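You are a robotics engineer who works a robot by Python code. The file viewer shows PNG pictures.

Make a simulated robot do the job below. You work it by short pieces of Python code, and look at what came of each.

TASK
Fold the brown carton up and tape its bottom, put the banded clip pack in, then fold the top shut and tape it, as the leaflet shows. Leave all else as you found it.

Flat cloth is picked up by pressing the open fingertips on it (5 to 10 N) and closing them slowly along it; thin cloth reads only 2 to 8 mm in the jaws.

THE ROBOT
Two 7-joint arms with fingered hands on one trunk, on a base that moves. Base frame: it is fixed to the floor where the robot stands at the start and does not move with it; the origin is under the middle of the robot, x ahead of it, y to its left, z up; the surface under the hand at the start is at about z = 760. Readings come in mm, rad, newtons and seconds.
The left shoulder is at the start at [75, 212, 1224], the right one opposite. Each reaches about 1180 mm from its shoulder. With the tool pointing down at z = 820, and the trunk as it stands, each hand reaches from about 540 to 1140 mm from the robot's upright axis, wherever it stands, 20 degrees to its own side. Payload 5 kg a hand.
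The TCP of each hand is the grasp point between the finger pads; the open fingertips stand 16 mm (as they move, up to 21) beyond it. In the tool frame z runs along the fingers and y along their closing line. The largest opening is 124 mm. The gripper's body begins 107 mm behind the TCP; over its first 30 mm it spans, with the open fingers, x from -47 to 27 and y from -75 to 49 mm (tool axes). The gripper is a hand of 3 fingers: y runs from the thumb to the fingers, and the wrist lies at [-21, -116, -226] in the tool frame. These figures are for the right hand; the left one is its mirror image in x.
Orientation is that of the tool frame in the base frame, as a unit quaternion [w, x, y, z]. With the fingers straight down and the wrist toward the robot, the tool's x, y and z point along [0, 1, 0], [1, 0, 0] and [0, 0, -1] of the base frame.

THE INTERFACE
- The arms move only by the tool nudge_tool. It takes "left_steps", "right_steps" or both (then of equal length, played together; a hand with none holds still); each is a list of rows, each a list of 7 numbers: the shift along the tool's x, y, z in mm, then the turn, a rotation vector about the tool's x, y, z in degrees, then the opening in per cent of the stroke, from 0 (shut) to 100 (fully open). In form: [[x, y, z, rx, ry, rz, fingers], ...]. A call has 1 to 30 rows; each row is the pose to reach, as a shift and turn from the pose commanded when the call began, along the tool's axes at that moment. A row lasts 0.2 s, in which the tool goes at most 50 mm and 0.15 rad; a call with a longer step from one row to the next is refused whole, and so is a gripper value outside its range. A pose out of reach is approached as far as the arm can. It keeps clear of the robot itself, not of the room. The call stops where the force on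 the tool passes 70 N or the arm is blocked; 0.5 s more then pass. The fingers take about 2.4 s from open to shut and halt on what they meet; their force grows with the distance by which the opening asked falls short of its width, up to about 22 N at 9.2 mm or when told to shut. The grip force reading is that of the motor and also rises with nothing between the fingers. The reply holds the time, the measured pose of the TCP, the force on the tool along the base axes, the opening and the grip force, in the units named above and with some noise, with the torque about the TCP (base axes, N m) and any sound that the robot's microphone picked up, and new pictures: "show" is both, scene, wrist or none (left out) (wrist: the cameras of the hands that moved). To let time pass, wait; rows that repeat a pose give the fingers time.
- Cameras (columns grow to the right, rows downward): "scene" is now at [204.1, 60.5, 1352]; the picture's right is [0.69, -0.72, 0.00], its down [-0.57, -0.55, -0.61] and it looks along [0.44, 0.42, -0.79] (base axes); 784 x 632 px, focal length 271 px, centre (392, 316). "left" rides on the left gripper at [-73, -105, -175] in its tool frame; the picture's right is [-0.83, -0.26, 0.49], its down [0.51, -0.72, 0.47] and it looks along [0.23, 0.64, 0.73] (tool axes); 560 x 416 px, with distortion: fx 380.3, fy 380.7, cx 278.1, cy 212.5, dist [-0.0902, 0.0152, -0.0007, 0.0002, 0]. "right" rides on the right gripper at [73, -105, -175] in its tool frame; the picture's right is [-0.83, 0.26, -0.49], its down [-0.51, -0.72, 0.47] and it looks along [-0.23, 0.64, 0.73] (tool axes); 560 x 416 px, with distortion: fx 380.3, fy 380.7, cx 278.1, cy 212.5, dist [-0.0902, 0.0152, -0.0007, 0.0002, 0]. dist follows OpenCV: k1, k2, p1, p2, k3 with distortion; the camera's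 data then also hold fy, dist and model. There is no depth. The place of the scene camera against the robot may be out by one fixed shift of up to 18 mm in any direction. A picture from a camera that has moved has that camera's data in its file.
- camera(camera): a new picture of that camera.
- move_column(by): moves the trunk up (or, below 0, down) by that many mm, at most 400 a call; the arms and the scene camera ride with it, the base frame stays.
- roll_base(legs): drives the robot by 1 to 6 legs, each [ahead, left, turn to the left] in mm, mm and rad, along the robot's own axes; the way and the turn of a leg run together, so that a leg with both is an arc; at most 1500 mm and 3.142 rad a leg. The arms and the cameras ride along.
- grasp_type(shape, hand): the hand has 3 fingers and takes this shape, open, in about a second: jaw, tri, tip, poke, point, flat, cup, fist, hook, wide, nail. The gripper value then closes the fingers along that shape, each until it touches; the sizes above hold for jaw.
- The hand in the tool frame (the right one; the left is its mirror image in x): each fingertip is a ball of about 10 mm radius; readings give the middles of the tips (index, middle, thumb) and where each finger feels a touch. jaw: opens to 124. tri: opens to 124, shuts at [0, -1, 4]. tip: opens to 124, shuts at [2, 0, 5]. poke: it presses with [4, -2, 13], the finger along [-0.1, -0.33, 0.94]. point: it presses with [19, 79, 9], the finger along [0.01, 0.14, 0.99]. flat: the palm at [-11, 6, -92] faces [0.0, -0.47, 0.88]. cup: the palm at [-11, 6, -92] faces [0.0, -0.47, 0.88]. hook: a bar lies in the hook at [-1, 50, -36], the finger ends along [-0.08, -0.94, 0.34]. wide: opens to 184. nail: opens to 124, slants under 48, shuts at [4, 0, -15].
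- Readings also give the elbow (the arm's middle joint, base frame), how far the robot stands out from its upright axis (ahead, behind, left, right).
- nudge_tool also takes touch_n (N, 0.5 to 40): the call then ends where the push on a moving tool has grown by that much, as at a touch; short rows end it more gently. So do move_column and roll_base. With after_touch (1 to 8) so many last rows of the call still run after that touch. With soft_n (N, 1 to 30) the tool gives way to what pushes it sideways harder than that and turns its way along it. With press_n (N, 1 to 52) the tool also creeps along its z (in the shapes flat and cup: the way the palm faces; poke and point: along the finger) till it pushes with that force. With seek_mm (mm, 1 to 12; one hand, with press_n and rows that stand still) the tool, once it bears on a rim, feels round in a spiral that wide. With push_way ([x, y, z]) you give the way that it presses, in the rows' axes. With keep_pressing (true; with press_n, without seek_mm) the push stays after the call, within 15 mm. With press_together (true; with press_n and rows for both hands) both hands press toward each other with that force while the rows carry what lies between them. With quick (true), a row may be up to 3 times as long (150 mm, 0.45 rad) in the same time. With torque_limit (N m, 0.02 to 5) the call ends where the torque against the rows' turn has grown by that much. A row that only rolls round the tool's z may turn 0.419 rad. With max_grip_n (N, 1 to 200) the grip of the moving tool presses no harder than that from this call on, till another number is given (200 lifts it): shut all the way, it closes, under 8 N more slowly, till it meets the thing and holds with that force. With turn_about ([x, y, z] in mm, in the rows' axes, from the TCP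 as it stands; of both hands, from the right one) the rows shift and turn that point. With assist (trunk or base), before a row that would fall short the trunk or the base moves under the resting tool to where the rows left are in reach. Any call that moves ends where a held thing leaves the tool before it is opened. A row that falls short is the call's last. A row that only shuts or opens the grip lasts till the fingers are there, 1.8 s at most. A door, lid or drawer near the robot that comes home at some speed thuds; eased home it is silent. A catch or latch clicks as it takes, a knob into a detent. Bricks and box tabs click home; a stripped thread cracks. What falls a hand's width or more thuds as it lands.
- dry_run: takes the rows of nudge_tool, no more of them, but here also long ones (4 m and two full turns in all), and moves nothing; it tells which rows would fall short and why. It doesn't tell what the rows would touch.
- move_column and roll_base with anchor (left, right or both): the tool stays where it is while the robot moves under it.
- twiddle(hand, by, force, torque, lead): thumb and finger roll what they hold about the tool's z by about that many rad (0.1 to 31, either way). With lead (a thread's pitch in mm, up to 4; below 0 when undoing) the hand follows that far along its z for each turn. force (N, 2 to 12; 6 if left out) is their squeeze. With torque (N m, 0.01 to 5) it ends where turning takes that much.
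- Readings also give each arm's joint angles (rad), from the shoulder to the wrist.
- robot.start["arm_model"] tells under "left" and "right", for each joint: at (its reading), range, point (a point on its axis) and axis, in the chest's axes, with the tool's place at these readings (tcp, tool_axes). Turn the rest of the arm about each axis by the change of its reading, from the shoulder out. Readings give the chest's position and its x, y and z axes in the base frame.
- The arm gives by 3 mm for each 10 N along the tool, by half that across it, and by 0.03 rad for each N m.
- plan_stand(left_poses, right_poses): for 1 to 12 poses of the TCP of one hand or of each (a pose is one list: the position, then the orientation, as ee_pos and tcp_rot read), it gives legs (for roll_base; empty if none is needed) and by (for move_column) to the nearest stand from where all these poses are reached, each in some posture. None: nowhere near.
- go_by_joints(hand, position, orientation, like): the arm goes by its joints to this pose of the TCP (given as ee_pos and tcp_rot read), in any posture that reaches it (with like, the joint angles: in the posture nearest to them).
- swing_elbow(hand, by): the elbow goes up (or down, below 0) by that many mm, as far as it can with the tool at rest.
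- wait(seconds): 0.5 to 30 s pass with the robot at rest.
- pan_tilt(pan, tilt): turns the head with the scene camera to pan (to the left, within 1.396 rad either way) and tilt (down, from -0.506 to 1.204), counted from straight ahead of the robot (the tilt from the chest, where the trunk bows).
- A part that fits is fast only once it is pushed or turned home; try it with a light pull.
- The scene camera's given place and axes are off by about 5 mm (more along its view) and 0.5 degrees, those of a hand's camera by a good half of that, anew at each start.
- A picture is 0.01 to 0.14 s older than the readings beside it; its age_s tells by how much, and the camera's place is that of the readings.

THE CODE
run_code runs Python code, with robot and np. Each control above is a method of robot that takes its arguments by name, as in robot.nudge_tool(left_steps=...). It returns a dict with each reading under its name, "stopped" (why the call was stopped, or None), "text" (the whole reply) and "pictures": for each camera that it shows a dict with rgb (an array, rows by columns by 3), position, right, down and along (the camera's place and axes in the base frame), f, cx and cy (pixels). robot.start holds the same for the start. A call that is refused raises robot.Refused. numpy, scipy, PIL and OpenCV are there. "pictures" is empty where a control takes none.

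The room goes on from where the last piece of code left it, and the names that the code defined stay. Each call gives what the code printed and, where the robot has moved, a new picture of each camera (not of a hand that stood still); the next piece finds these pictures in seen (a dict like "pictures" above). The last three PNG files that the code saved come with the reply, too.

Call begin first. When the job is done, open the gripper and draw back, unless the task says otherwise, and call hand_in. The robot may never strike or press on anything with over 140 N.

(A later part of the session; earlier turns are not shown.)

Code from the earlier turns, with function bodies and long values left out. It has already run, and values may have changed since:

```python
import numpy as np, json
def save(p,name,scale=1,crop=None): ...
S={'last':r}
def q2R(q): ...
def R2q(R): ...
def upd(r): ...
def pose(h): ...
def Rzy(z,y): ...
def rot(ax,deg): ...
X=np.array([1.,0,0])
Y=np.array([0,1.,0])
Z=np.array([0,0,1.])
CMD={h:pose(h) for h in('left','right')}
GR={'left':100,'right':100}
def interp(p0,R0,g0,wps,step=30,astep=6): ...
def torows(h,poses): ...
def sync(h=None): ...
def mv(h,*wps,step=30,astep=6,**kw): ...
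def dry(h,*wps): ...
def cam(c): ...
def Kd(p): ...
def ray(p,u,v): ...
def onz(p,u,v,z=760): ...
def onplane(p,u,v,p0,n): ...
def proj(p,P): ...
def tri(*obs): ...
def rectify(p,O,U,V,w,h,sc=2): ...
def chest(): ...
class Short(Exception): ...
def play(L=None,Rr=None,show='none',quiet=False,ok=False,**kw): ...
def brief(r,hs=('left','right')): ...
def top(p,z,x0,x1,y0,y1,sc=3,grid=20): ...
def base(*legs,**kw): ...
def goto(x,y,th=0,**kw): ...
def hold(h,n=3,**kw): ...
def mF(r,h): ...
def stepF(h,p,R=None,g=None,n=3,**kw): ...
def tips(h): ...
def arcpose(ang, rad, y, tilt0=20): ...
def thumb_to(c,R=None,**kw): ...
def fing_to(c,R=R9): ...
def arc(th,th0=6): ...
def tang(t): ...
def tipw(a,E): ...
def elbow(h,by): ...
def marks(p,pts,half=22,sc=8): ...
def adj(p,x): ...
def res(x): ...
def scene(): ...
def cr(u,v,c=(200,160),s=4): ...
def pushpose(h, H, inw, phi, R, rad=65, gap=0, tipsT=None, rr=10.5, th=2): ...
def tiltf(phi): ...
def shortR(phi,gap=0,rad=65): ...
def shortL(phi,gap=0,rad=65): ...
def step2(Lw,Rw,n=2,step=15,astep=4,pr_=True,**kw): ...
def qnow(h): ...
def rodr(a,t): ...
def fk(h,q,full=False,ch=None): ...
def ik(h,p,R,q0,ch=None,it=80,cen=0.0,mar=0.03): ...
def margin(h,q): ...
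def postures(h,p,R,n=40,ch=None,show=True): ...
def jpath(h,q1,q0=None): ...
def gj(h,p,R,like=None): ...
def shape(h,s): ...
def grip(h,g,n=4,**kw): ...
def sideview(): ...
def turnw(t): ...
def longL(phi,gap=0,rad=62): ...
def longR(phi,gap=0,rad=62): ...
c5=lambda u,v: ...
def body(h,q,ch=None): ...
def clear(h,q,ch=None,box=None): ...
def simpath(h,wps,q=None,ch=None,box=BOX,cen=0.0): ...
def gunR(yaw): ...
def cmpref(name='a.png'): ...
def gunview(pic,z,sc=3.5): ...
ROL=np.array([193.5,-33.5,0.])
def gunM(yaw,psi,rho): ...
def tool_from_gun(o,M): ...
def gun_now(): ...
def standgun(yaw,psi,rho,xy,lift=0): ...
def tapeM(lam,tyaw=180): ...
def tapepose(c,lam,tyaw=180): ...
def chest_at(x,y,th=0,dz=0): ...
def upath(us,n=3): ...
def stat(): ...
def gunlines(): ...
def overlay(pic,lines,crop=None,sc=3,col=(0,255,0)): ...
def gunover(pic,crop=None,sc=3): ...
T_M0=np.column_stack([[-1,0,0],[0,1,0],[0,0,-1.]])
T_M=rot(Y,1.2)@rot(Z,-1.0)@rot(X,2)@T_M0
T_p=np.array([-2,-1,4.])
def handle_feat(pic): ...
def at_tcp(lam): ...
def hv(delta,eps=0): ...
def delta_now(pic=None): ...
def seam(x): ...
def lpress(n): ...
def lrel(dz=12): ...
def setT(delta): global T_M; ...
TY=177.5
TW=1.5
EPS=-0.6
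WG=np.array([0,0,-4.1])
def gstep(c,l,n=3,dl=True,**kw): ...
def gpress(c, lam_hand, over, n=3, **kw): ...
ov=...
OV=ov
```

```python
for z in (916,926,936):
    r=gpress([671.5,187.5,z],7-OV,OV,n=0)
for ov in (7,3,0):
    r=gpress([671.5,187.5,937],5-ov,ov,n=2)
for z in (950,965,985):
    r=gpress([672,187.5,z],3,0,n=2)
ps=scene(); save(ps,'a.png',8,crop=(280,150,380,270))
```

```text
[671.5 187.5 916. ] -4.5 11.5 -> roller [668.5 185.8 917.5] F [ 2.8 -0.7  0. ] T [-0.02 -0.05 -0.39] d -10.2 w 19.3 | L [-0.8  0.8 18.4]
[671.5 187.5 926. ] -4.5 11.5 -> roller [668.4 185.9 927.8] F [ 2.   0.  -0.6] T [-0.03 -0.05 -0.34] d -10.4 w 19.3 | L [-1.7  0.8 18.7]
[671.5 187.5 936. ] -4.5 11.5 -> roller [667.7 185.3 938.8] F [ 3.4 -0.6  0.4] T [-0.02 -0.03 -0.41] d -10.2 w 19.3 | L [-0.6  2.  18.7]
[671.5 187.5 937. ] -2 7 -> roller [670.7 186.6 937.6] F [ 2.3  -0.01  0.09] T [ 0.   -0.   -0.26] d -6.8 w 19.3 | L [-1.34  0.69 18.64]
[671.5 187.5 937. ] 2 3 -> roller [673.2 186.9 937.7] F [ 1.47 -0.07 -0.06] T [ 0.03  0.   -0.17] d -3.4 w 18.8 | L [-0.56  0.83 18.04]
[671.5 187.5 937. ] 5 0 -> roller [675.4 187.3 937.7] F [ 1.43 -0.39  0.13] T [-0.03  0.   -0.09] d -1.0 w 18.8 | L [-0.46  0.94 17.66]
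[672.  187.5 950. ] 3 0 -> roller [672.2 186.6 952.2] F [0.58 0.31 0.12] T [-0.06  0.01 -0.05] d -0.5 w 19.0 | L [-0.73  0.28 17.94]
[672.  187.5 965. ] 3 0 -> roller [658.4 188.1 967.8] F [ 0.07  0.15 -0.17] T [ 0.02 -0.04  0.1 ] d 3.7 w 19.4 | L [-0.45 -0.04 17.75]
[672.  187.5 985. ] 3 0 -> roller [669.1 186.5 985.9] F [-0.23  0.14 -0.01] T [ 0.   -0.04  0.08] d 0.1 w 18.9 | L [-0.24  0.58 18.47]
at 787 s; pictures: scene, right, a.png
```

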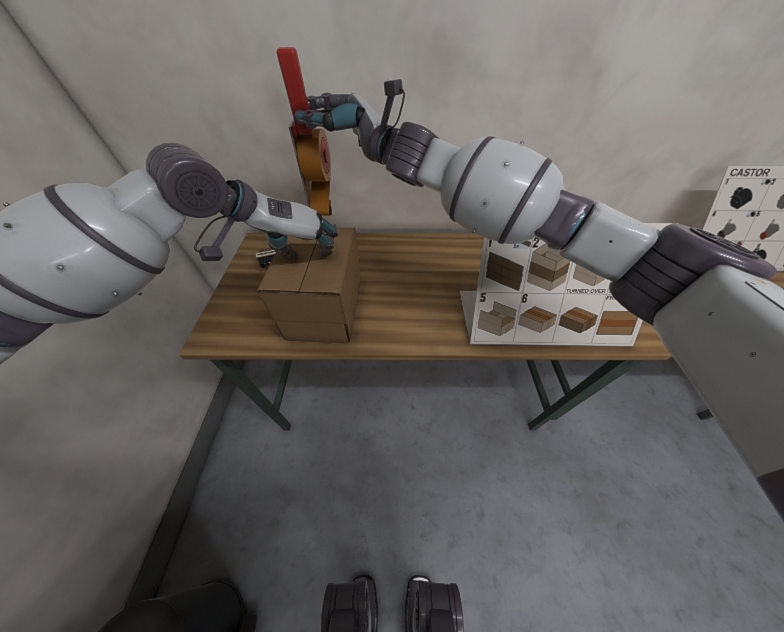

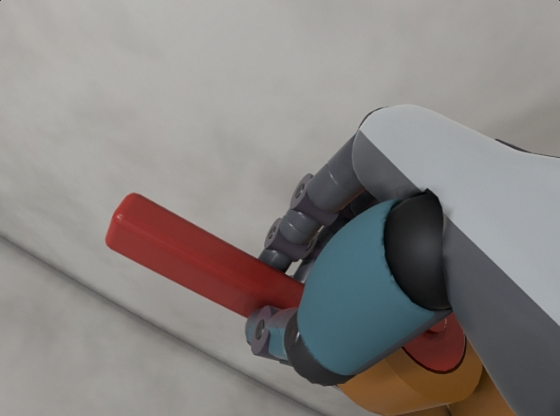

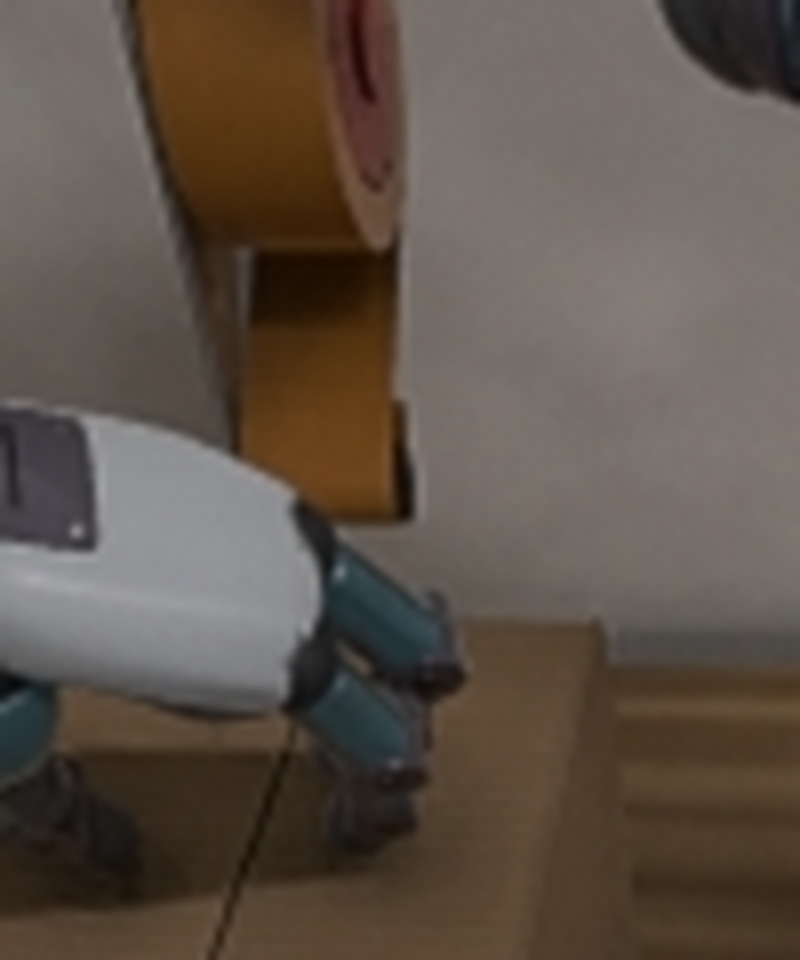

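```python
def gp_pose(c,lam_hand,over):
    M=tapeM(lam_hand+over,TY); o=np.array(c)-M@ROL; R_=tapeM(lam_hand,TY)@T_M.T; return o-R_@T_p,R_
print(qnow('right'))
for bx,by,dz in ((-210,0,0),(-160,45,0),(-160,45,70)):
    ch=chest_at(bx,by,0,dz); print(bx,by,dz)
    for lg,ov in ((-20,16),(-5,16)):
        p_,R_=gp_pose([671.5,187.5,891],lg-ov,ov)
        for q in postures('right',p_,R_,n=10,ch=ch,show=False)[:2]+[ik('right',p_,R_,[2.2,0.4,-2.0,1.3,2.1,0.3,1.5],ch)[0]]: print('   ',lg,q,fk('right',q,True,ch)[2][3].round(),clear('right',q,ch))
```

```text
[ 1.76  0.44 -1.28  1.48  0.32 -0.16  2.5 ]
-210 0 0
    -20 [ 1.76  0.31 -1.28  1.15 -1.56  0.46 -1.43] [ 313. -326. 1100.] {'leaf': (34, 'fore'), 'table': (246, 'elbow'), 'wall': (131, 'palm')}
    -20 [ 1.51  0.16 -0.74  1.15  1.2  -0.76  1.62] [ 285. -264. 1002.] {'leaf': (30, 'fore'), 'table': (160, 'elbow'), 'wall': (131, 'palm')}
    -20 [ 1.96  0.33 -1.64  1.15  2.   -0.26  1.59] [ 326. -335. 1177.] {'leaf': (53, 'fore'), 'table': (274, 'palm'), 'wall': (131, 'palm')}
    -5 [ 1.63  0.36 -1.14  1.37 -2.01  0.38 -1.29] [ 287. -353. 1049.] {'leaf': (38, 'fore'), 'table': (203, 'elbow'), 'wall': (182, 'palm')}
    -5 [ 2.12  0.38 -1.95  1.37 -0.89 -0.13 -1.8 ] [ 321. -358. 1244.] {'leaf': (79, 'fore'), 'table': (280, 'palm'), 'wall': (182, 'palm')}
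    -5 [ 2.17  0.36 -2.02  1.37  2.13  0.17  1.52] [ 323. -350. 1261.] {'leaf': (84, 'fore'), 'table': (280, 'palm'), 'wall': (182, 'palm')}
-160 45 0
    -20 [ 1.71  0.46 -1.25  1.38 -1.72  0.47 -1.25] [ 335. -349. 1085.] {'leaf': (23, 'fore'), 'table': (228, 'elbow'), 'wall': (131, 'palm')}
    -20 [ 1.4   0.26 -0.68  1.38  1.13 -0.83  1.71] [ 302. -269.  964.] {'leaf': (19, 'fore'), 'table': (118, 'elbow'), 'wall': (131, 'palm')}
    -20 [ 2.1   0.46 -1.89  1.38  2.15 -0.09  1.6 ] [ 358. -350. 1236.] {'leaf': (67, 'fore'), 'table': (274, 'palm'), 'wall': (131, 'palm')}
    -5 [ 1.49  0.46 -1.    1.57 -2.11  0.48 -1.25] [ 298. -353. 1007.] {'leaf': (27, 'fore'), 'table': (160, 'elbow'), 'wall': (182, 'palm')}
    -5 [ 1.28  0.27 -0.63  1.57  0.98 -0.73  1.62] [ 267. -276.  921.] {'leaf': (38, 'fore'), 'table': (97, 'elbow'), 'wall': (182, 'palm')}
    -5 [ 2.24  0.47 -2.11  1.57  2.26  0.26  1.4 ] [ 351. -357. 1290.] {'leaf': (88, 'fore'), 'table': (280, 'palm'), 'wall': (182, 'palm')}
-160 45 70
    -20 [ 1.64  0.44 -1.27  1.33 -1.67  0.4  -1.37] [ 326. -342. 1123.] {'leaf': (36, 'fore'), 'table': (267, 'elbow'), 'wall': (131, 'palm')}
    -20 [ 1.33  0.25 -0.69  1.33  1.16 -0.76  1.61] [ 284. -264. 1007.] {'leaf': (30, 'fore'), 'table': (165, 'elbow'), 'wall': (131, 'palm')}
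    -20 [ 1.93  0.46 -1.76  1.33  1.99 -0.11  1.6 ] [ 355. -347. 1233.] {'leaf': (67, 'fore'), 'table': (274, 'palm'), 'wall': (131, 'palm')}
    -5 [ 1.41  0.44 -1.    1.52 -2.09  0.4  -1.36] [ 281. -345. 1043.] {'leaf': (39, 'fore'), 'table': (200, 'elbow'), 'wall': (182, 'palm')}
    -5 [ 1.22  0.27 -0.65  1.52  1.03 -0.63  1.51] [ 246. -277.  968.] {'leaf': (49, 'fore'), 'table': (148, 'elbow'), 'wall': (182, 'palm')}
    -5 [ 2.12  0.46 -2.09  1.52  2.14  0.3   1.44] [ 357. -352. 1308.] {'leaf': (94, 'fore'), 'table': (280, 'palm'), 'wall': (182, 'palm')}
at 787 s; pictures: none, as the robot has not moved
```

```python
import inspect
p=scene()
save(p,'s.png',3,(230,110,480,330))
```

```text
at 787 s; pictures: s.png
```

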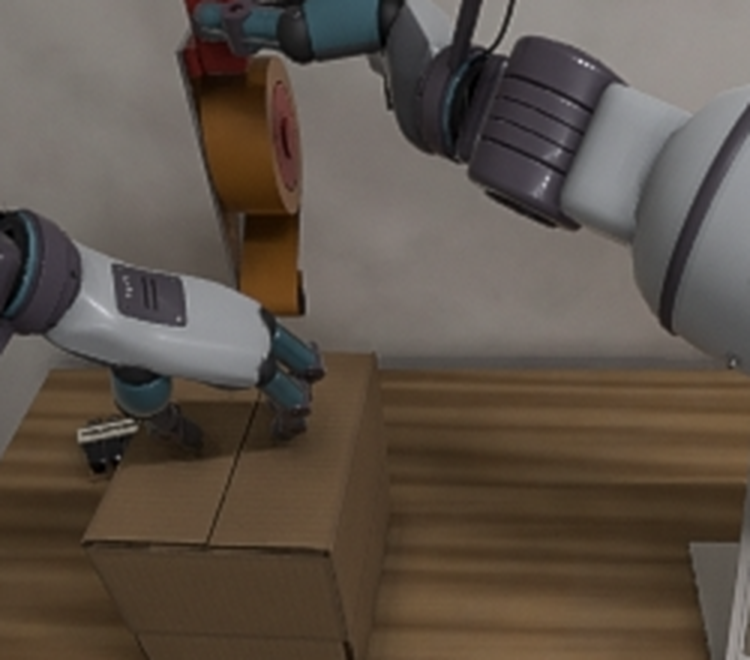

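```python
save(p,'s.png',1)
pr=cam('right'); save(pr,'r.png',1)
pl=cam('left'); save(pl,'l.png',1.5)
stat()
print(ROL,T_M0,T_p,WG)
print([k for k in S.keys()])
```

```text
[ 694.   181.5 1182.7] F [ 0.02 -0.07 -3.8 ] Ttool [ 0.01 -0.03  0.11] w 18.9 [ 1.76  0.44 -1.28  1.48  0.32 -0.16  2.5 ] (78, 'fore')
[193.5 -33.5   0. ] [[-1.  0.  0.]
 [ 0.  1.  0.]
 [ 0.  0. -1.]] [-2. -1.  4.] [ 0.   0.  -4.1]
['last', 'pic_scene', 'pic_right', 'pic_left', 'sc', 'rc', 'F', 'd']
at 788 s; pictures: scene, s.png, r.png, l.png
```

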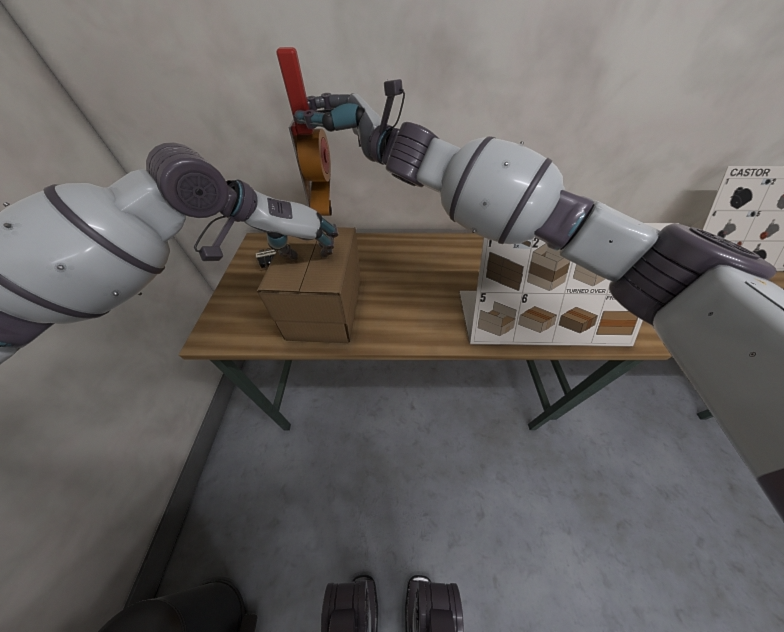

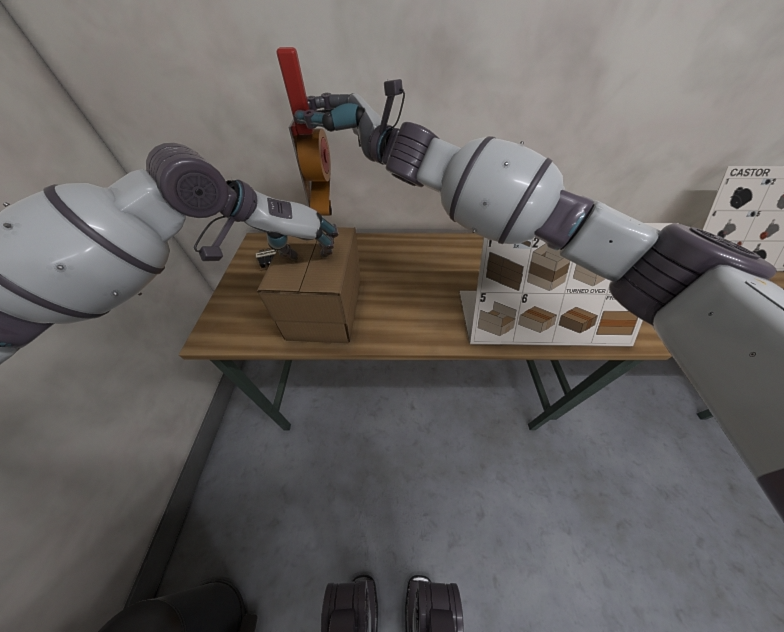

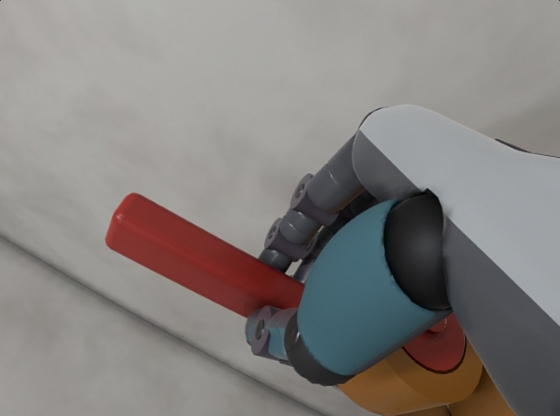

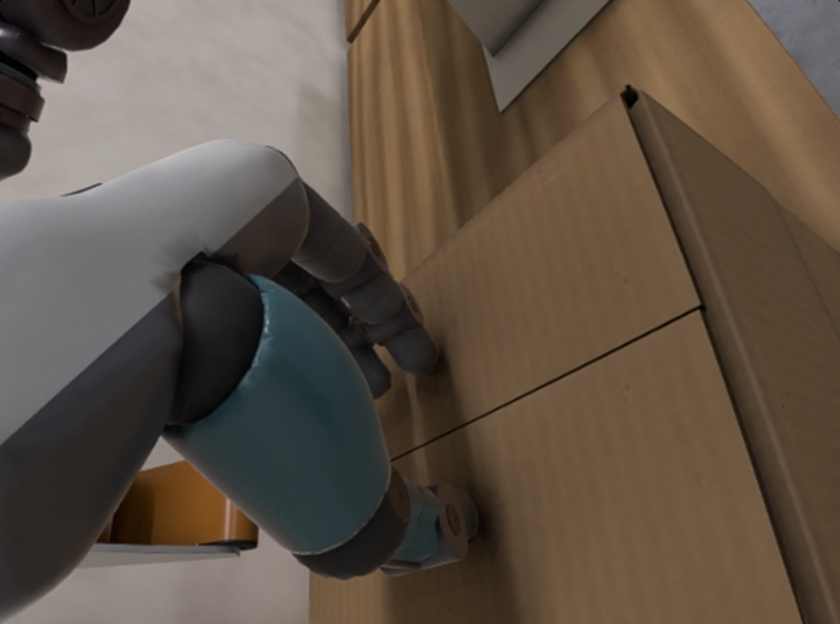

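```python
for lh,ov in [(-5,10),(-15,15),(-25,15),(-35,15)]:
    print('lh',lh,ov)
    q=simpath('right',[gp_pose((690,187,986),lh,ov),gp_pose((690,187,891),lh,ov),gp_pose((671.5,187,891),lh,ov)],box=None)
```

```text
lh -5 10
[ 707.  182. 1184.] e 0.000 [ 1.87  0.44 -1.41  1.46  0.47 -0.17  2.57] m 0.43 el [ 305. -385. 1151.] {'leaf': (93, 'fore'), 'table': (298, 'elbow'), 'wall': (198, 'palm')}
[ 707.  182. 1089.] e 0.000 [ 1.7   0.42 -1.33  1.41  0.35 -0.12  2.52] m 0.48 el [ 289. -373. 1075.] {'leaf': (38, 'fore'), 'table': (227, 'elbow'), 'wall': (198, 'palm')}
[ 689.  182. 1089.] e 0.000 [ 1.66  0.44 -1.3   1.47  0.33 -0.16  2.52] m 0.48 el [ 282. -382. 1064.] {'leaf': (46, 'fore'), 'table': (219, 'elbow'), 'wall': (217, 'palm')}
lh -15 15
[ 725.  181. 1181.] e 0.001 [ 2.05  0.43 -1.63  1.4   0.71 -0.13  2.65] m 0.35 el [ 314. -379. 1219.] {'leaf': (119, 'fore'), 'table': (354, 'fore'), 'wall': (181, 'palm')}
[ 725.  181. 1086.] e 0.000 [ 1.85  0.42 -1.53  1.36  0.58 -0.11  2.6 ] m 0.40 el [ 307. -372. 1136.] {'leaf': (46, 'fore'), 'table': (264, 'fore'), 'wall': (181, 'palm')}
[ 706.  181. 1086.] e 0.000 [ 1.82  0.44 -1.48  1.43  0.55 -0.16  2.6 ] m 0.41 el [ 300. -383. 1122.] {'leaf': (51, 'fore'), 'table': (259, 'fore'), 'wall': (200, 'palm')}
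lh -25 15
[ 758.  180. 1172.] e 0.000 [ 2.3   0.32 -2.05  1.27  1.    0.07  2.83] m 0.17 el [ 319. -331. 1322.] {'leaf': (156, 'fore'), 'table': (374, 'palm'), 'wall': (147, 'palm')}
[ 758.  180. 1077.] e 0.000 [ 2.09  0.34 -1.9   1.23  0.93  0.04  2.69] m 0.31 el [ 327. -338. 1228.] {'leaf': (68, 'fore'), 'table': (279, 'palm'), 'wall': (147, 'palm')}
[ 739.  180. 1077.] e 0.000 [ 2.04  0.38 -1.8   1.3   0.9  -0.03  2.65] m 0.36 el [ 321. -357. 1209.] {'leaf': (65, 'fore'), 'table': (279, 'palm'), 'wall': (165, 'palm')}
lh -35 15
[ 789.  179. 1157.] e 0.217 [ 2.5   0.06 -2.54  1.11  1.3   0.41  2.97] m 0.03 el [ 310. -219. 1403.] {'leaf': (209, 'fore'), 'table': (390, 'palm'), 'wall': (122, 'palm')}
[ 789.  179. 1062.] e 0.004 [ 2.34  0.08 -2.54  1.07  1.34  0.39  2.97] m 0.03 el [ 332. -229. 1332.] {'leaf': (114, 'fore'), 'table': (274, 'palm'), 'wall': (113, 'palm')}
[ 771.  179. 1062.] e 0.000 [ 2.35  0.13 -2.48  1.15  1.39  0.34  2.86] m 0.09 el [ 329. -249. 1337.] {'leaf': (114, 'fore'), 'table': (273, 'palm'), 'wall': (131, 'palm')}
at 788 s; pictures: none, as the robot has not moved
```

```python
gstep((695,187,986),-15)
gstep((690,187,930),-15); print(qnow('right'),clear('right',qnow('right')))
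gstep((690,187,891),-15); print(qnow('right'),clear('right',qnow('right')))
for ov in (0,4,8,12):
    gpress((671.5,187,891),-15,ov)
print(qnow('right'),clear('right',qnow('right')))
save(scene(),'s.png',3,(230,60,480,330))
```

```text
[695 187 986] -15 -> roller [708.1 184.3 981. ] F [ 0.35  0.01 -0.11] T [ 0.02 -0.04  0.05] d -4.6 w 19.1 | L [-0.74  0.55 18.38]
[690 187 930] -15 -> roller [697.  185.2 927.3] F [ 0.2  -0.07  0.02] T [-0.01 -0.04  0.02] d -3.0 w 19.1 | L [-0.3   0.74 17.95]
[ 1.99  0.35 -1.7   1.2   0.72  0.02  2.63] {'leaf': (62, 'fore'), 'table': (296, 'wrist'), 'wall': (135, 'palm')}
[690 187 891] -15 -> roller [696.5 187.7 888.5] F [-0.14  0.42 -0.19] T [ 0.01 -0.01  0.06] d -3.0 w 19.1 | L [-0.18  0.12 18.5 ]
[ 1.92  0.34 -1.66  1.17  0.69  0.03  2.58] {'leaf': (33, 'fore'), 'table': (257, 'wrist'), 'wall': (135, 'palm')}
[671.5 187.  891. ] -15 0 -> roller [678.2 186.2 888.7] F [-0.29  0.21  0.14] T [-0.03 -0.06 -0.02] d -2.4 w 19.7 | L [-0.18  0.36 17.82]
[671.5 187.  891. ] -15 4 -> roller [671.3 187.5 892. ] F [0.07 0.3  0.19] T [ 0.03 -0.02 -0.08] d -4.2 w 19.8 | L [ 0.24 -0.09 18.4 ]
[671.5 187.  891. ] -15 8 -> roller [669.9 188.2 892.5] F [1.05 0.12 0.01] T [-0.01 -0.01 -0.17] d -7.3 w 19.8 | L [-0.39  0.61 18.35]
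[671.5 187.  891. ] -15 12 -> roller [667.2 187.3 894.8] F [ 1.88 -0.16 -0.15] T [-0.03  0.01 -0.29] d -10.3 w 20.2 | L [-0.5   0.53 18.73]
[ 1.79  0.42 -1.45  1.4   0.64 -0.15  2.47] {'leaf': (45, 'fore'), 'table': (254, 'fore'), 'wall': (192, 'palm')}
at 803 s; pictures: scene, right, s.png
```

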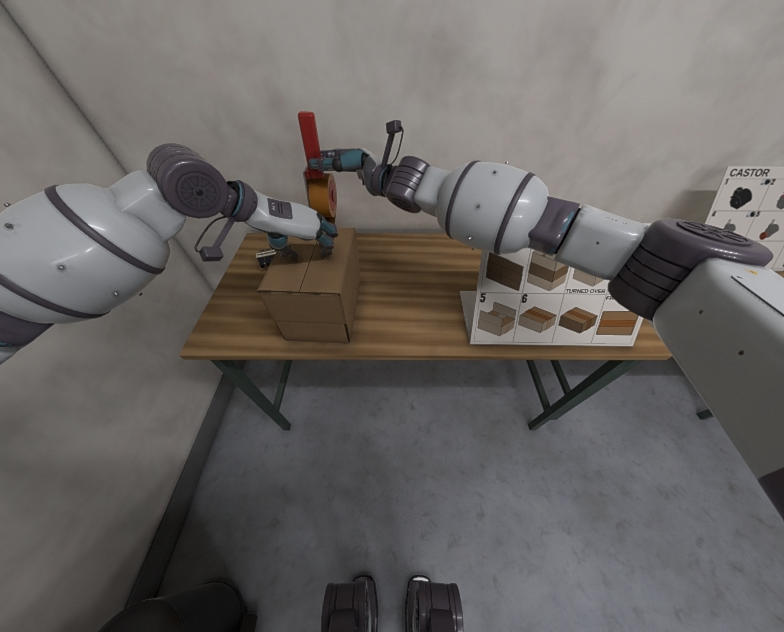

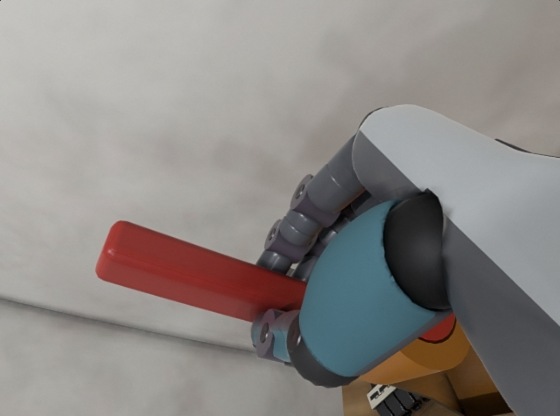

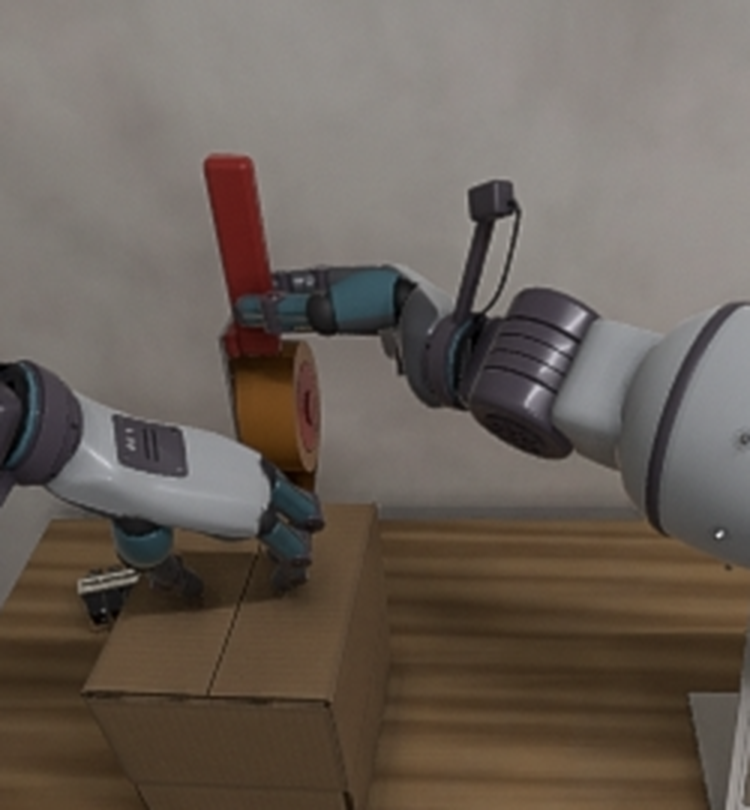

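```python
for ov in (15,18,21):
    r=gpress((671.5,187,891),-15,ov); print(r['right_grip_force'],[l for l in r['text'].split('\n') if 'right_t' in l and 'tcp' not in l])
```

```text
[671.5 187.  891. ] -15 15 -> roller [666.8 186.1 892.6] F [ 2.41 -0.54  0.59] T [-0.03 -0.01 -0.48] d -12.8 w 18.5 | L [-0.46  0.37 18.24]
22.5 ['right_touch: [[6.4, 7.9, 5.1], [-16.2, 14.8, 4.7], [-1.4, -13.4, 2.9]]']
[671.5 187.  891. ] -15 18 -> roller [664.8 185.4 892.7] F [ 3.57 -0.48  0.29] T [-0.03  0.   -0.62] d -15.0 w 19.7 | L [-0.5   0.59 19.06]
22.1 ['right_touch: [[6.1, 7.5, 3.7], [-17.1, 15.8, 4.4], [0.1, -13.1, 3.7]]']
[671.5 187.  891. ] -15 21 -> roller [663.  186.7 893.2] F [ 3.83 -0.26  0.21] T [-0.06 -0.03 -0.69] d -17.9 w 20.0 | L [-1.26  0.86 18.05]
22.1 ['right_touch: [[5.5, 8.5, 4.7], [-17.3, 17.5, 3.5], [-0.3, -12.6, 3.2]]']
at 807 s; pictures: scene, right
```

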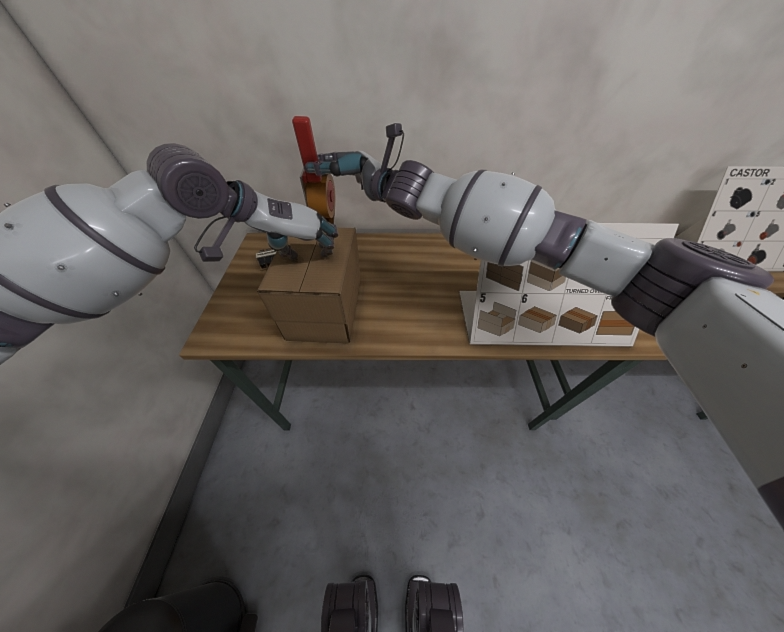

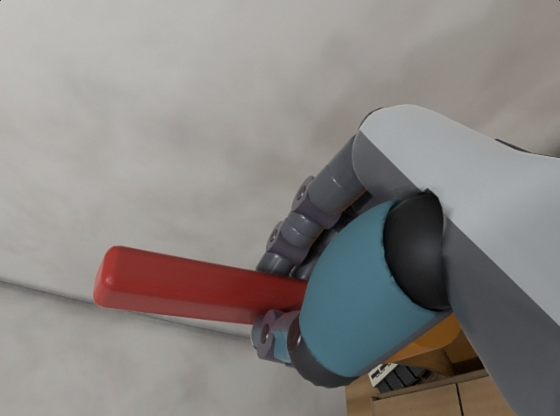

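```python
for ov in (24,27):
    r=gpress((671.5,187,891),-15,ov); print(r['right_grip_force'],[l for l in r['text'].split('\n') if 'right_t' in l and 'tcp' not in l])
print(qnow('right'),clear('right',qnow('right')))
save(scene(),'s.png',3,(230,60,480,330))
```

```text
[671.5 187.  891. ] -15 24 -> roller [661.7 187.7 893.1] F [ 4.3  -0.52  0.15] T [-0.08 -0.02 -0.78] d -20.1 w 20.5 | L [-1.06 -0.02 18.89]
21.8 ['right_touch: [[4.8, 8.0, 3.8], [-18.2, 17.5, 4.3], [-1.5, -13.8, 3.3]]']
[671.5 187.  891. ] -15 27 -> roller [664.7 185.7 892.1] F [ 5.02 -0.66  0.62] T [-0.14 -0.03 -0.94] d -23.5 w 19.8 | L [-1.88  0.52 18.7 ]
22.0 ['right_touch: [[4.9, 8.0, 4.0], [-17.8, 18.8, 4.1], [-1.3, -13.4, 3.1]]']
[ 1.69  0.47 -1.32  1.56  0.55 -0.27  2.46] {'leaf': (67, 'fore'), 'table': (231, 'elbow'), 'wall': (241, 'palm')}
at 809 s; pictures: scene, right, s.png
```

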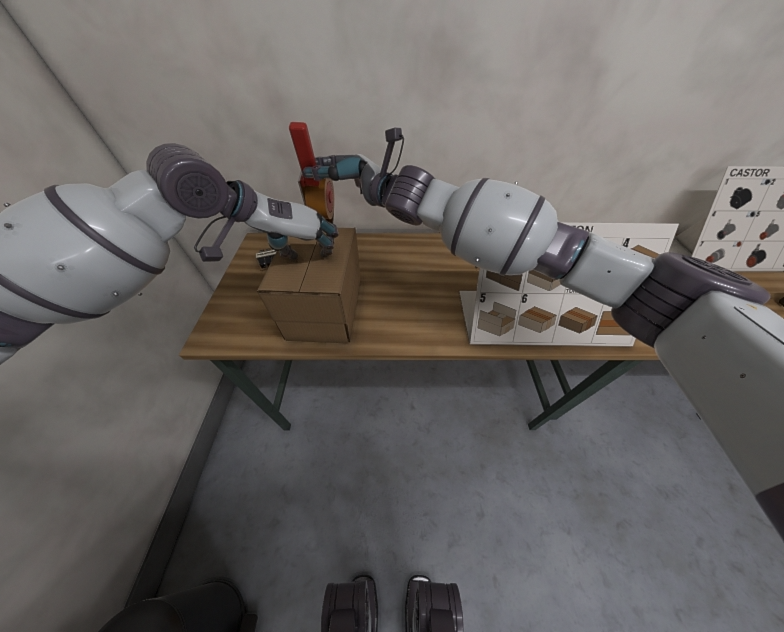

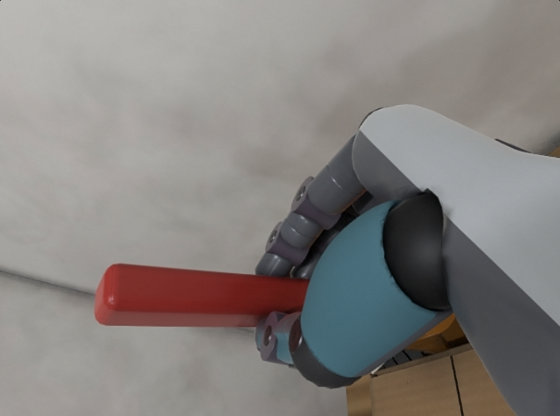

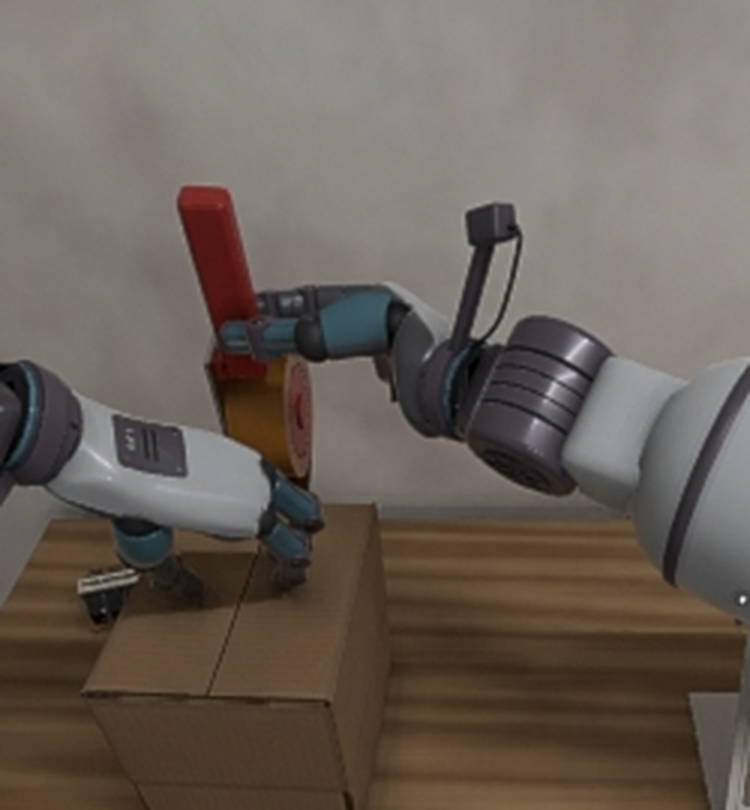

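```python
for z in (897,905,913):
    r=gpress((671.5,187,z),-15,27); print([l for l in r['text'].split('\n') if 'sound' in l or 'hear' in l])
print(r['text'])
```

```text
[671.5 187.  897. ] -15 27 -> roller [664.3 184.3 898.8] F [ 5.3  -0.3  -0.48] T [-0.12 -0.02 -0.94] d -23.5 w 19.8 | L [-0.75  0.51 18.31]
[]
[671.5 187.  905. ] -15 27 -> roller [662.5 185.1 907.4] F [ 4.93 -0.34  0.05] T [-0.05  0.03 -0.92] d -23.5 w 19.8 | L [-1.44  0.78 19.29] heard: rip
['heard: rip']
[671.5 187.  913. ] -15 27 -> roller [664.3 184.7 914.5] F [ 4.91  0.01 -0.39] T [-0.06  0.   -0.91] d -23.5 w 19.8 | L [-1.87  0.48 16.83]
[]
time: 812.5
left_ee_pos: [530.6, 194.2, 967.3]
left_tcp_rot: [-0.007, 0.968, 0.12, 0.222]
left_contact_force: [-1.3, -0.4, 16.3]
left_mean force: [-1.87, 0.48, 16.83]
left_still pressing with: 18
left_wrist_torque: [-0.35, 0.04, -0.01]
left_width: 51.3
left_grip_force: 0.0
left_shape: jaw
left_fingertips: [[-8.8, 35.1, 4.6], [15.9, 35.0, 4.9], [0.5, -35.6, 3.1]]
left_touch: [[-13.8, 35.6, 15.9], -, [-5.4, -39.5, 16.0]]
left_joint angles: [1.377, 0.956, -0.822, 1.967, 1.285, -1.052, -0.653]
left_elbow: [111.6, 584.9, 1062.1]
right_ee_pos: [666.2, 181.8, 1112.5]
right_tcp_rot: [-0.542, 0.57, 0.413, 0.458]
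right_contact_force: [5.2, -0.3, -3.7]
right_mean force: [4.91, 0.01, -4.49]
right_wrist_torque: [-0.08, -0.91, -0.07]
right_width: 19.8
right_grip_force: 21.8
right_shape: jaw
right_fingertips: [[7.8, 14.2, 4.2], [-14.1, 24.1, 4.9], [-5.1, -19.7, 3.1]]
right_touch: [[5.3, 7.7, 3.8], [-18.4, 19.5, 3.3], [-1.9, -13.8, 3.3]]
right_joint angles: [1.719, 0.475, -1.319, 1.578, 0.583, -0.291, 2.459]
right_elbow: [285.9, -396.1, 1088.8]
right joints allow a turn about the tool's z of: [2.793, -6.283]
trunk travel left (down, up): [-423.0, 140.0]
robot x, y, heading: [-210.2, 1.2, -0.0]
stands out: [943.0, 263.0, 683.0, 487.0]
chest position: [-153.6, -0.4, 1237.6]
chest axes: [[0.8832, 0.0008, -0.469], [-0.0008, 1.0, 0.0002], [0.469, 0.0002, 0.8832]]
head pan, tilt: [0.0, 0.901]
at 813 s; pictures: scene, right
```

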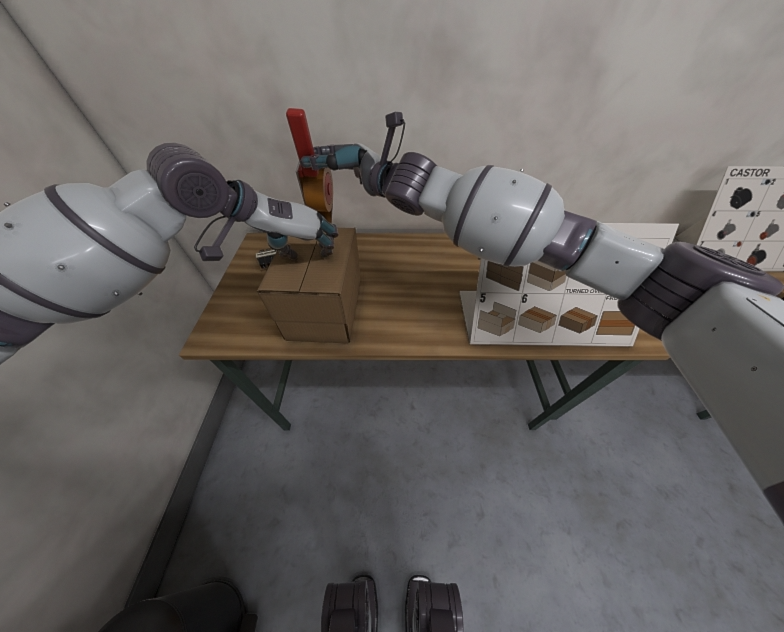

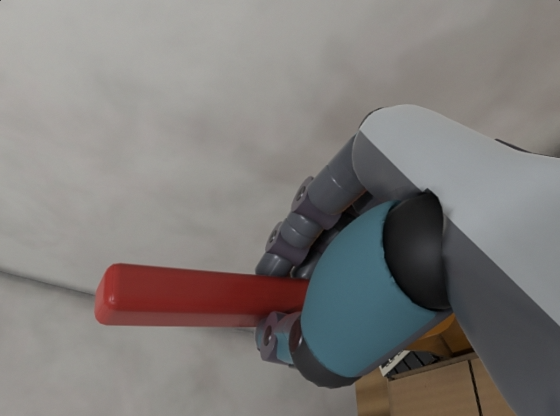

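```python
for z in (925,937,944,948,951):
    r=gpress((671.5,188.5,z),-15,27)
save(scene(),'s.png',4,(260,110,420,300))
```

```text
[671.5 188.5 925. ] -15 27 -> roller [665.9 185.2 926. ] F [ 4.83 -0.3  -0.46] T [-0.07 -0.01 -0.81] d -24.5 w 20.9 | L [-1.87  0.43 17.51] heard: rip
[671.5 188.5 937. ] -15 27 -> roller [666.4 186.2 938.8] F [ 4.65 -0.18 -0.18] T [-0.05  0.01 -0.81] d -24.9 w 20.7 | L [-1.71  0.81 16.85] heard: rip
[671.5 188.5 944. ] -15 27 -> roller [668.5 185.3 946. ] F [ 4.45 -0.32 -0.3 ] T [-0.1  -0.01 -0.75] d -25.2 w 20.7 | L [-2.65  0.14 17.48]
[671.5 188.5 948. ] -15 27 -> roller [667.1 186.3 948.6] F [ 4.47 -0.17  0.25] T [-0.11  0.01 -0.75] d -24.9 w 20.7 | L [-1.95  0.44 18.91]
[671.5 188.5 951. ] -15 27 -> roller [669.4 185.7 951.4] F [ 4.39 -0.11  0.28] T [-0.06 -0.04 -0.8 ] d -25.6 w 20.6 | L [-1.37  0.99 18.81]
at 819 s; pictures: scene, right, s.png
```

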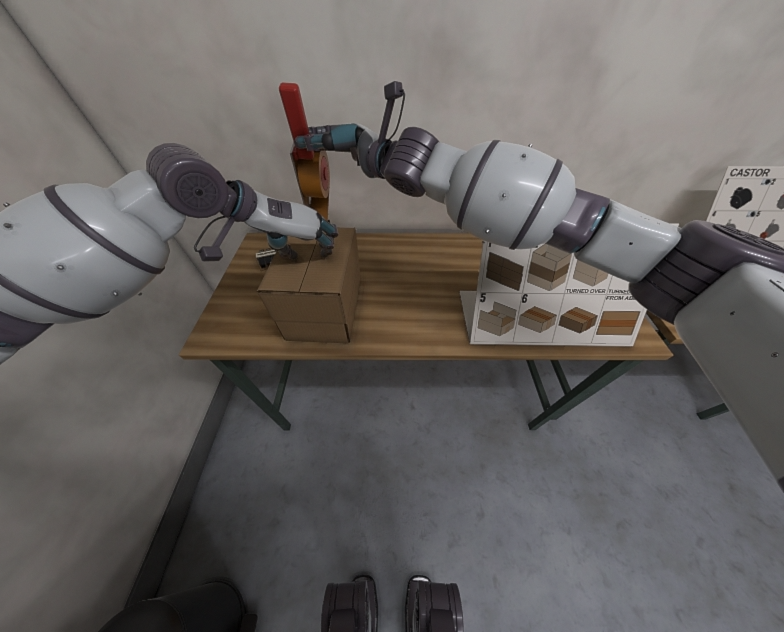

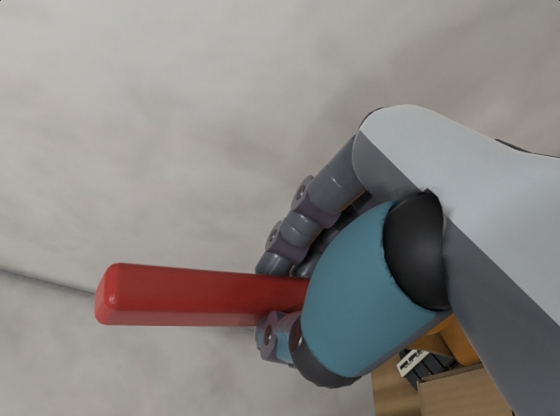

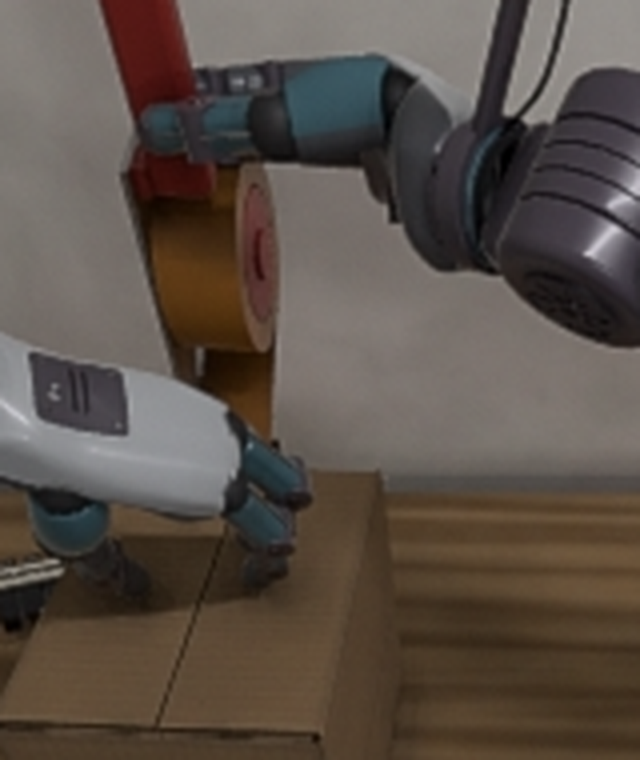

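```python
r=gpress((671,188.5,954),-15,27)
r=gpress((669,188.5,956),-13,25)
r=gpress((667,188.5,957.5),-9,21)
```

```text
[671.  188.5 954. ] -15 27 -> roller [664.7 187.7 957.7] F [ 4.34 -0.15  2.85] T [-0.   -0.05 -0.77] d -24.8 w 20.6 | L [-1.3   1.2  18.18] heard: rip
[669.  188.5 956. ] -13 25 -> roller [652.2 187.7 960.3] F [ 3.57 -0.25  5.67] T [-0.04 -0.01 -0.65] d -19.6 w 20.6 | L [-0.63  0.92 18.38]
[667.  188.5 957.5] -9 21 -> roller [652.6 187.6 960.8] F [ 3.01 -0.15  3.  ] T [-0.05 -0.02 -0.55] d -16.4 w 20.6 | L [-0.71  0.99 17.89]
at 822 s; pictures: scene, right
```

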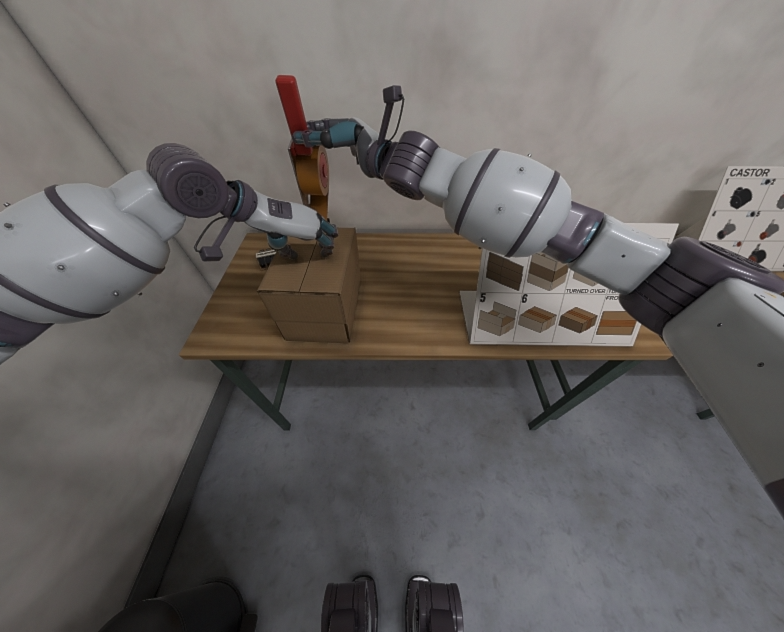

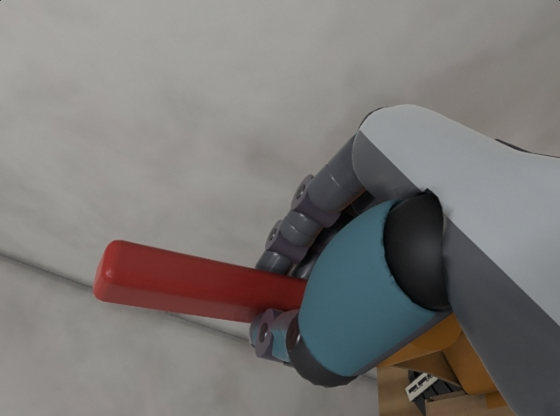

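```python
r=gpress((660,188.5,957.5),-5,17)
r=gpress((657,188.5,957),-1,17)
r=gpress((654,188.5,957),2,17)
save(scene(),'s.png',4,(260,110,420,300))
```

```text
[660.  188.5 957.5] -5 17 -> roller [651.1 185.7 960.7] F [ 3.03 -0.13  2.88] T [-0.   0.  -0.5] d -14.5 w 20.1 | L [-0.94  0.75 18.55]
[657.  188.5 957. ] -1 17 -> roller [651.1 186.4 960.1] F [ 2.67 -0.48  5.31] T [-0.03 -0.   -0.55] d -14.8 w 20.1 | L [-0.09  0.24 18.01]
[654.  188.5 957. ] 2 17 -> roller [653.8 187.8 962. ] F [ 2.91 -0.07  6.25] T [-0.02  0.02 -0.55] d -16.6 w 20.1 | L [-0.34  0.64 17.83]
at 826 s; pictures: scene, right, s.png
```

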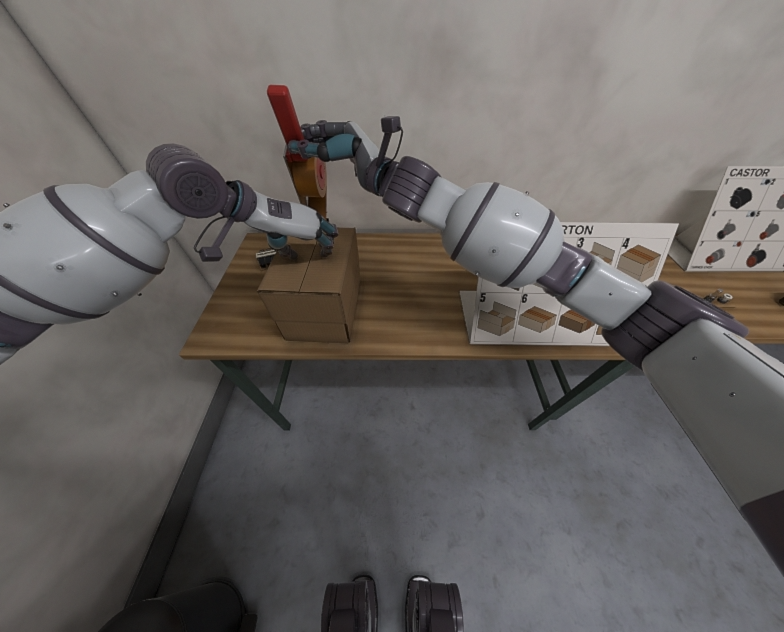

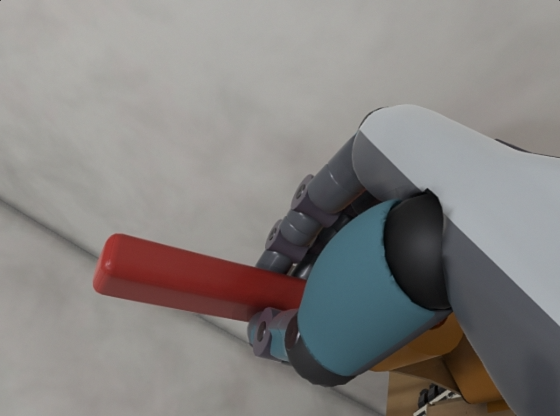

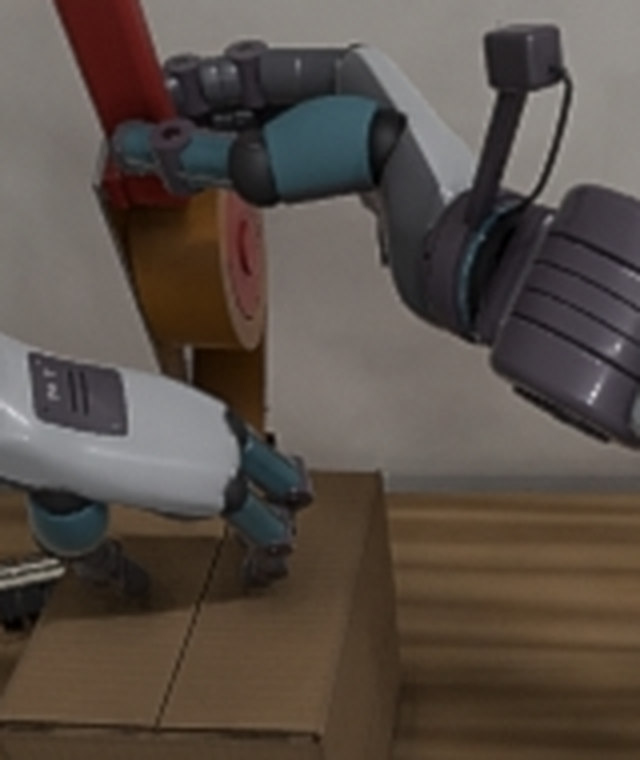

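```python
TS=dict(x=654.,z=957.,lh=2.,ov=17.,dy=0.)
def troll(x1,step=8,Ft=7.,gain=0.35,n=2):
    while TS['x']>x1+1e-6:
        TS['x']=max(x1,TS['x']-step)
        r=gpress((round(TS['x'],1),round(seam(TS['x'])+TS['dy'],1),round(TS['z'],1)),TS['lh'],TS['ov'],n=n)
        if r['stopped']: print('STOP',r['stopped']); break
        if S['F'][0]>6 or abs(S['d'])>27: print('high drag'); break
        TS['z']+=float(np.clip(gain*(S['F'][2]-Ft),-1.5,1.5))
troll(614)
save(scene(),'s.png',4,(240,110,420,300)); save(cam('left'),'l.png',1.5)
```

```text
[646.  188.9 957. ] 2.0 17.0 -> roller [538.6 195.7 970.8] F [-0.3   0.05 -0.02] T [ 0.02 -0.04  0.02] d 13.9 w 19.0 | L [-0.56  0.44 18.29] heard: rip
[638.  189.2 955.5] 2.0 17.0 -> roller [556.2 194.6 962.2] F [-0.08  0.26  0.92] T [-0.   -0.05  0.17] d 7.0 w 19.8 | L [-0.67  0.36 16.77]
[630.  189.6 954. ] 2.0 17.0 -> roller [537.  192.9 963.6] F [0.79 0.48 8.02] T [-0.01 -0.01  0.32] d 9.4 w 19.8 | L [ 0.31  0.26 18.01] heard: snap, rip
[622.  189.9 954.4] 2.0 17.0 -> roller [531.4 193.  962.3] F [0.76 0.24 8.5 ] T [-0.06 -0.05  0.31] d 8.6 w 19.1 | L [-0.14  0.53 17.55] heard: rip
[614.  190.3 954.9] 2.0 17.0 -> roller [531.4 193.  961.1] F [ 1.44 -0.18 11.67] T [-0.04 -0.02  0.19] d 6.3 w 18.7 | L [-0.06  0.78 17.43]
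at 832 s; pictures: scene, right, s.png, l.png
```

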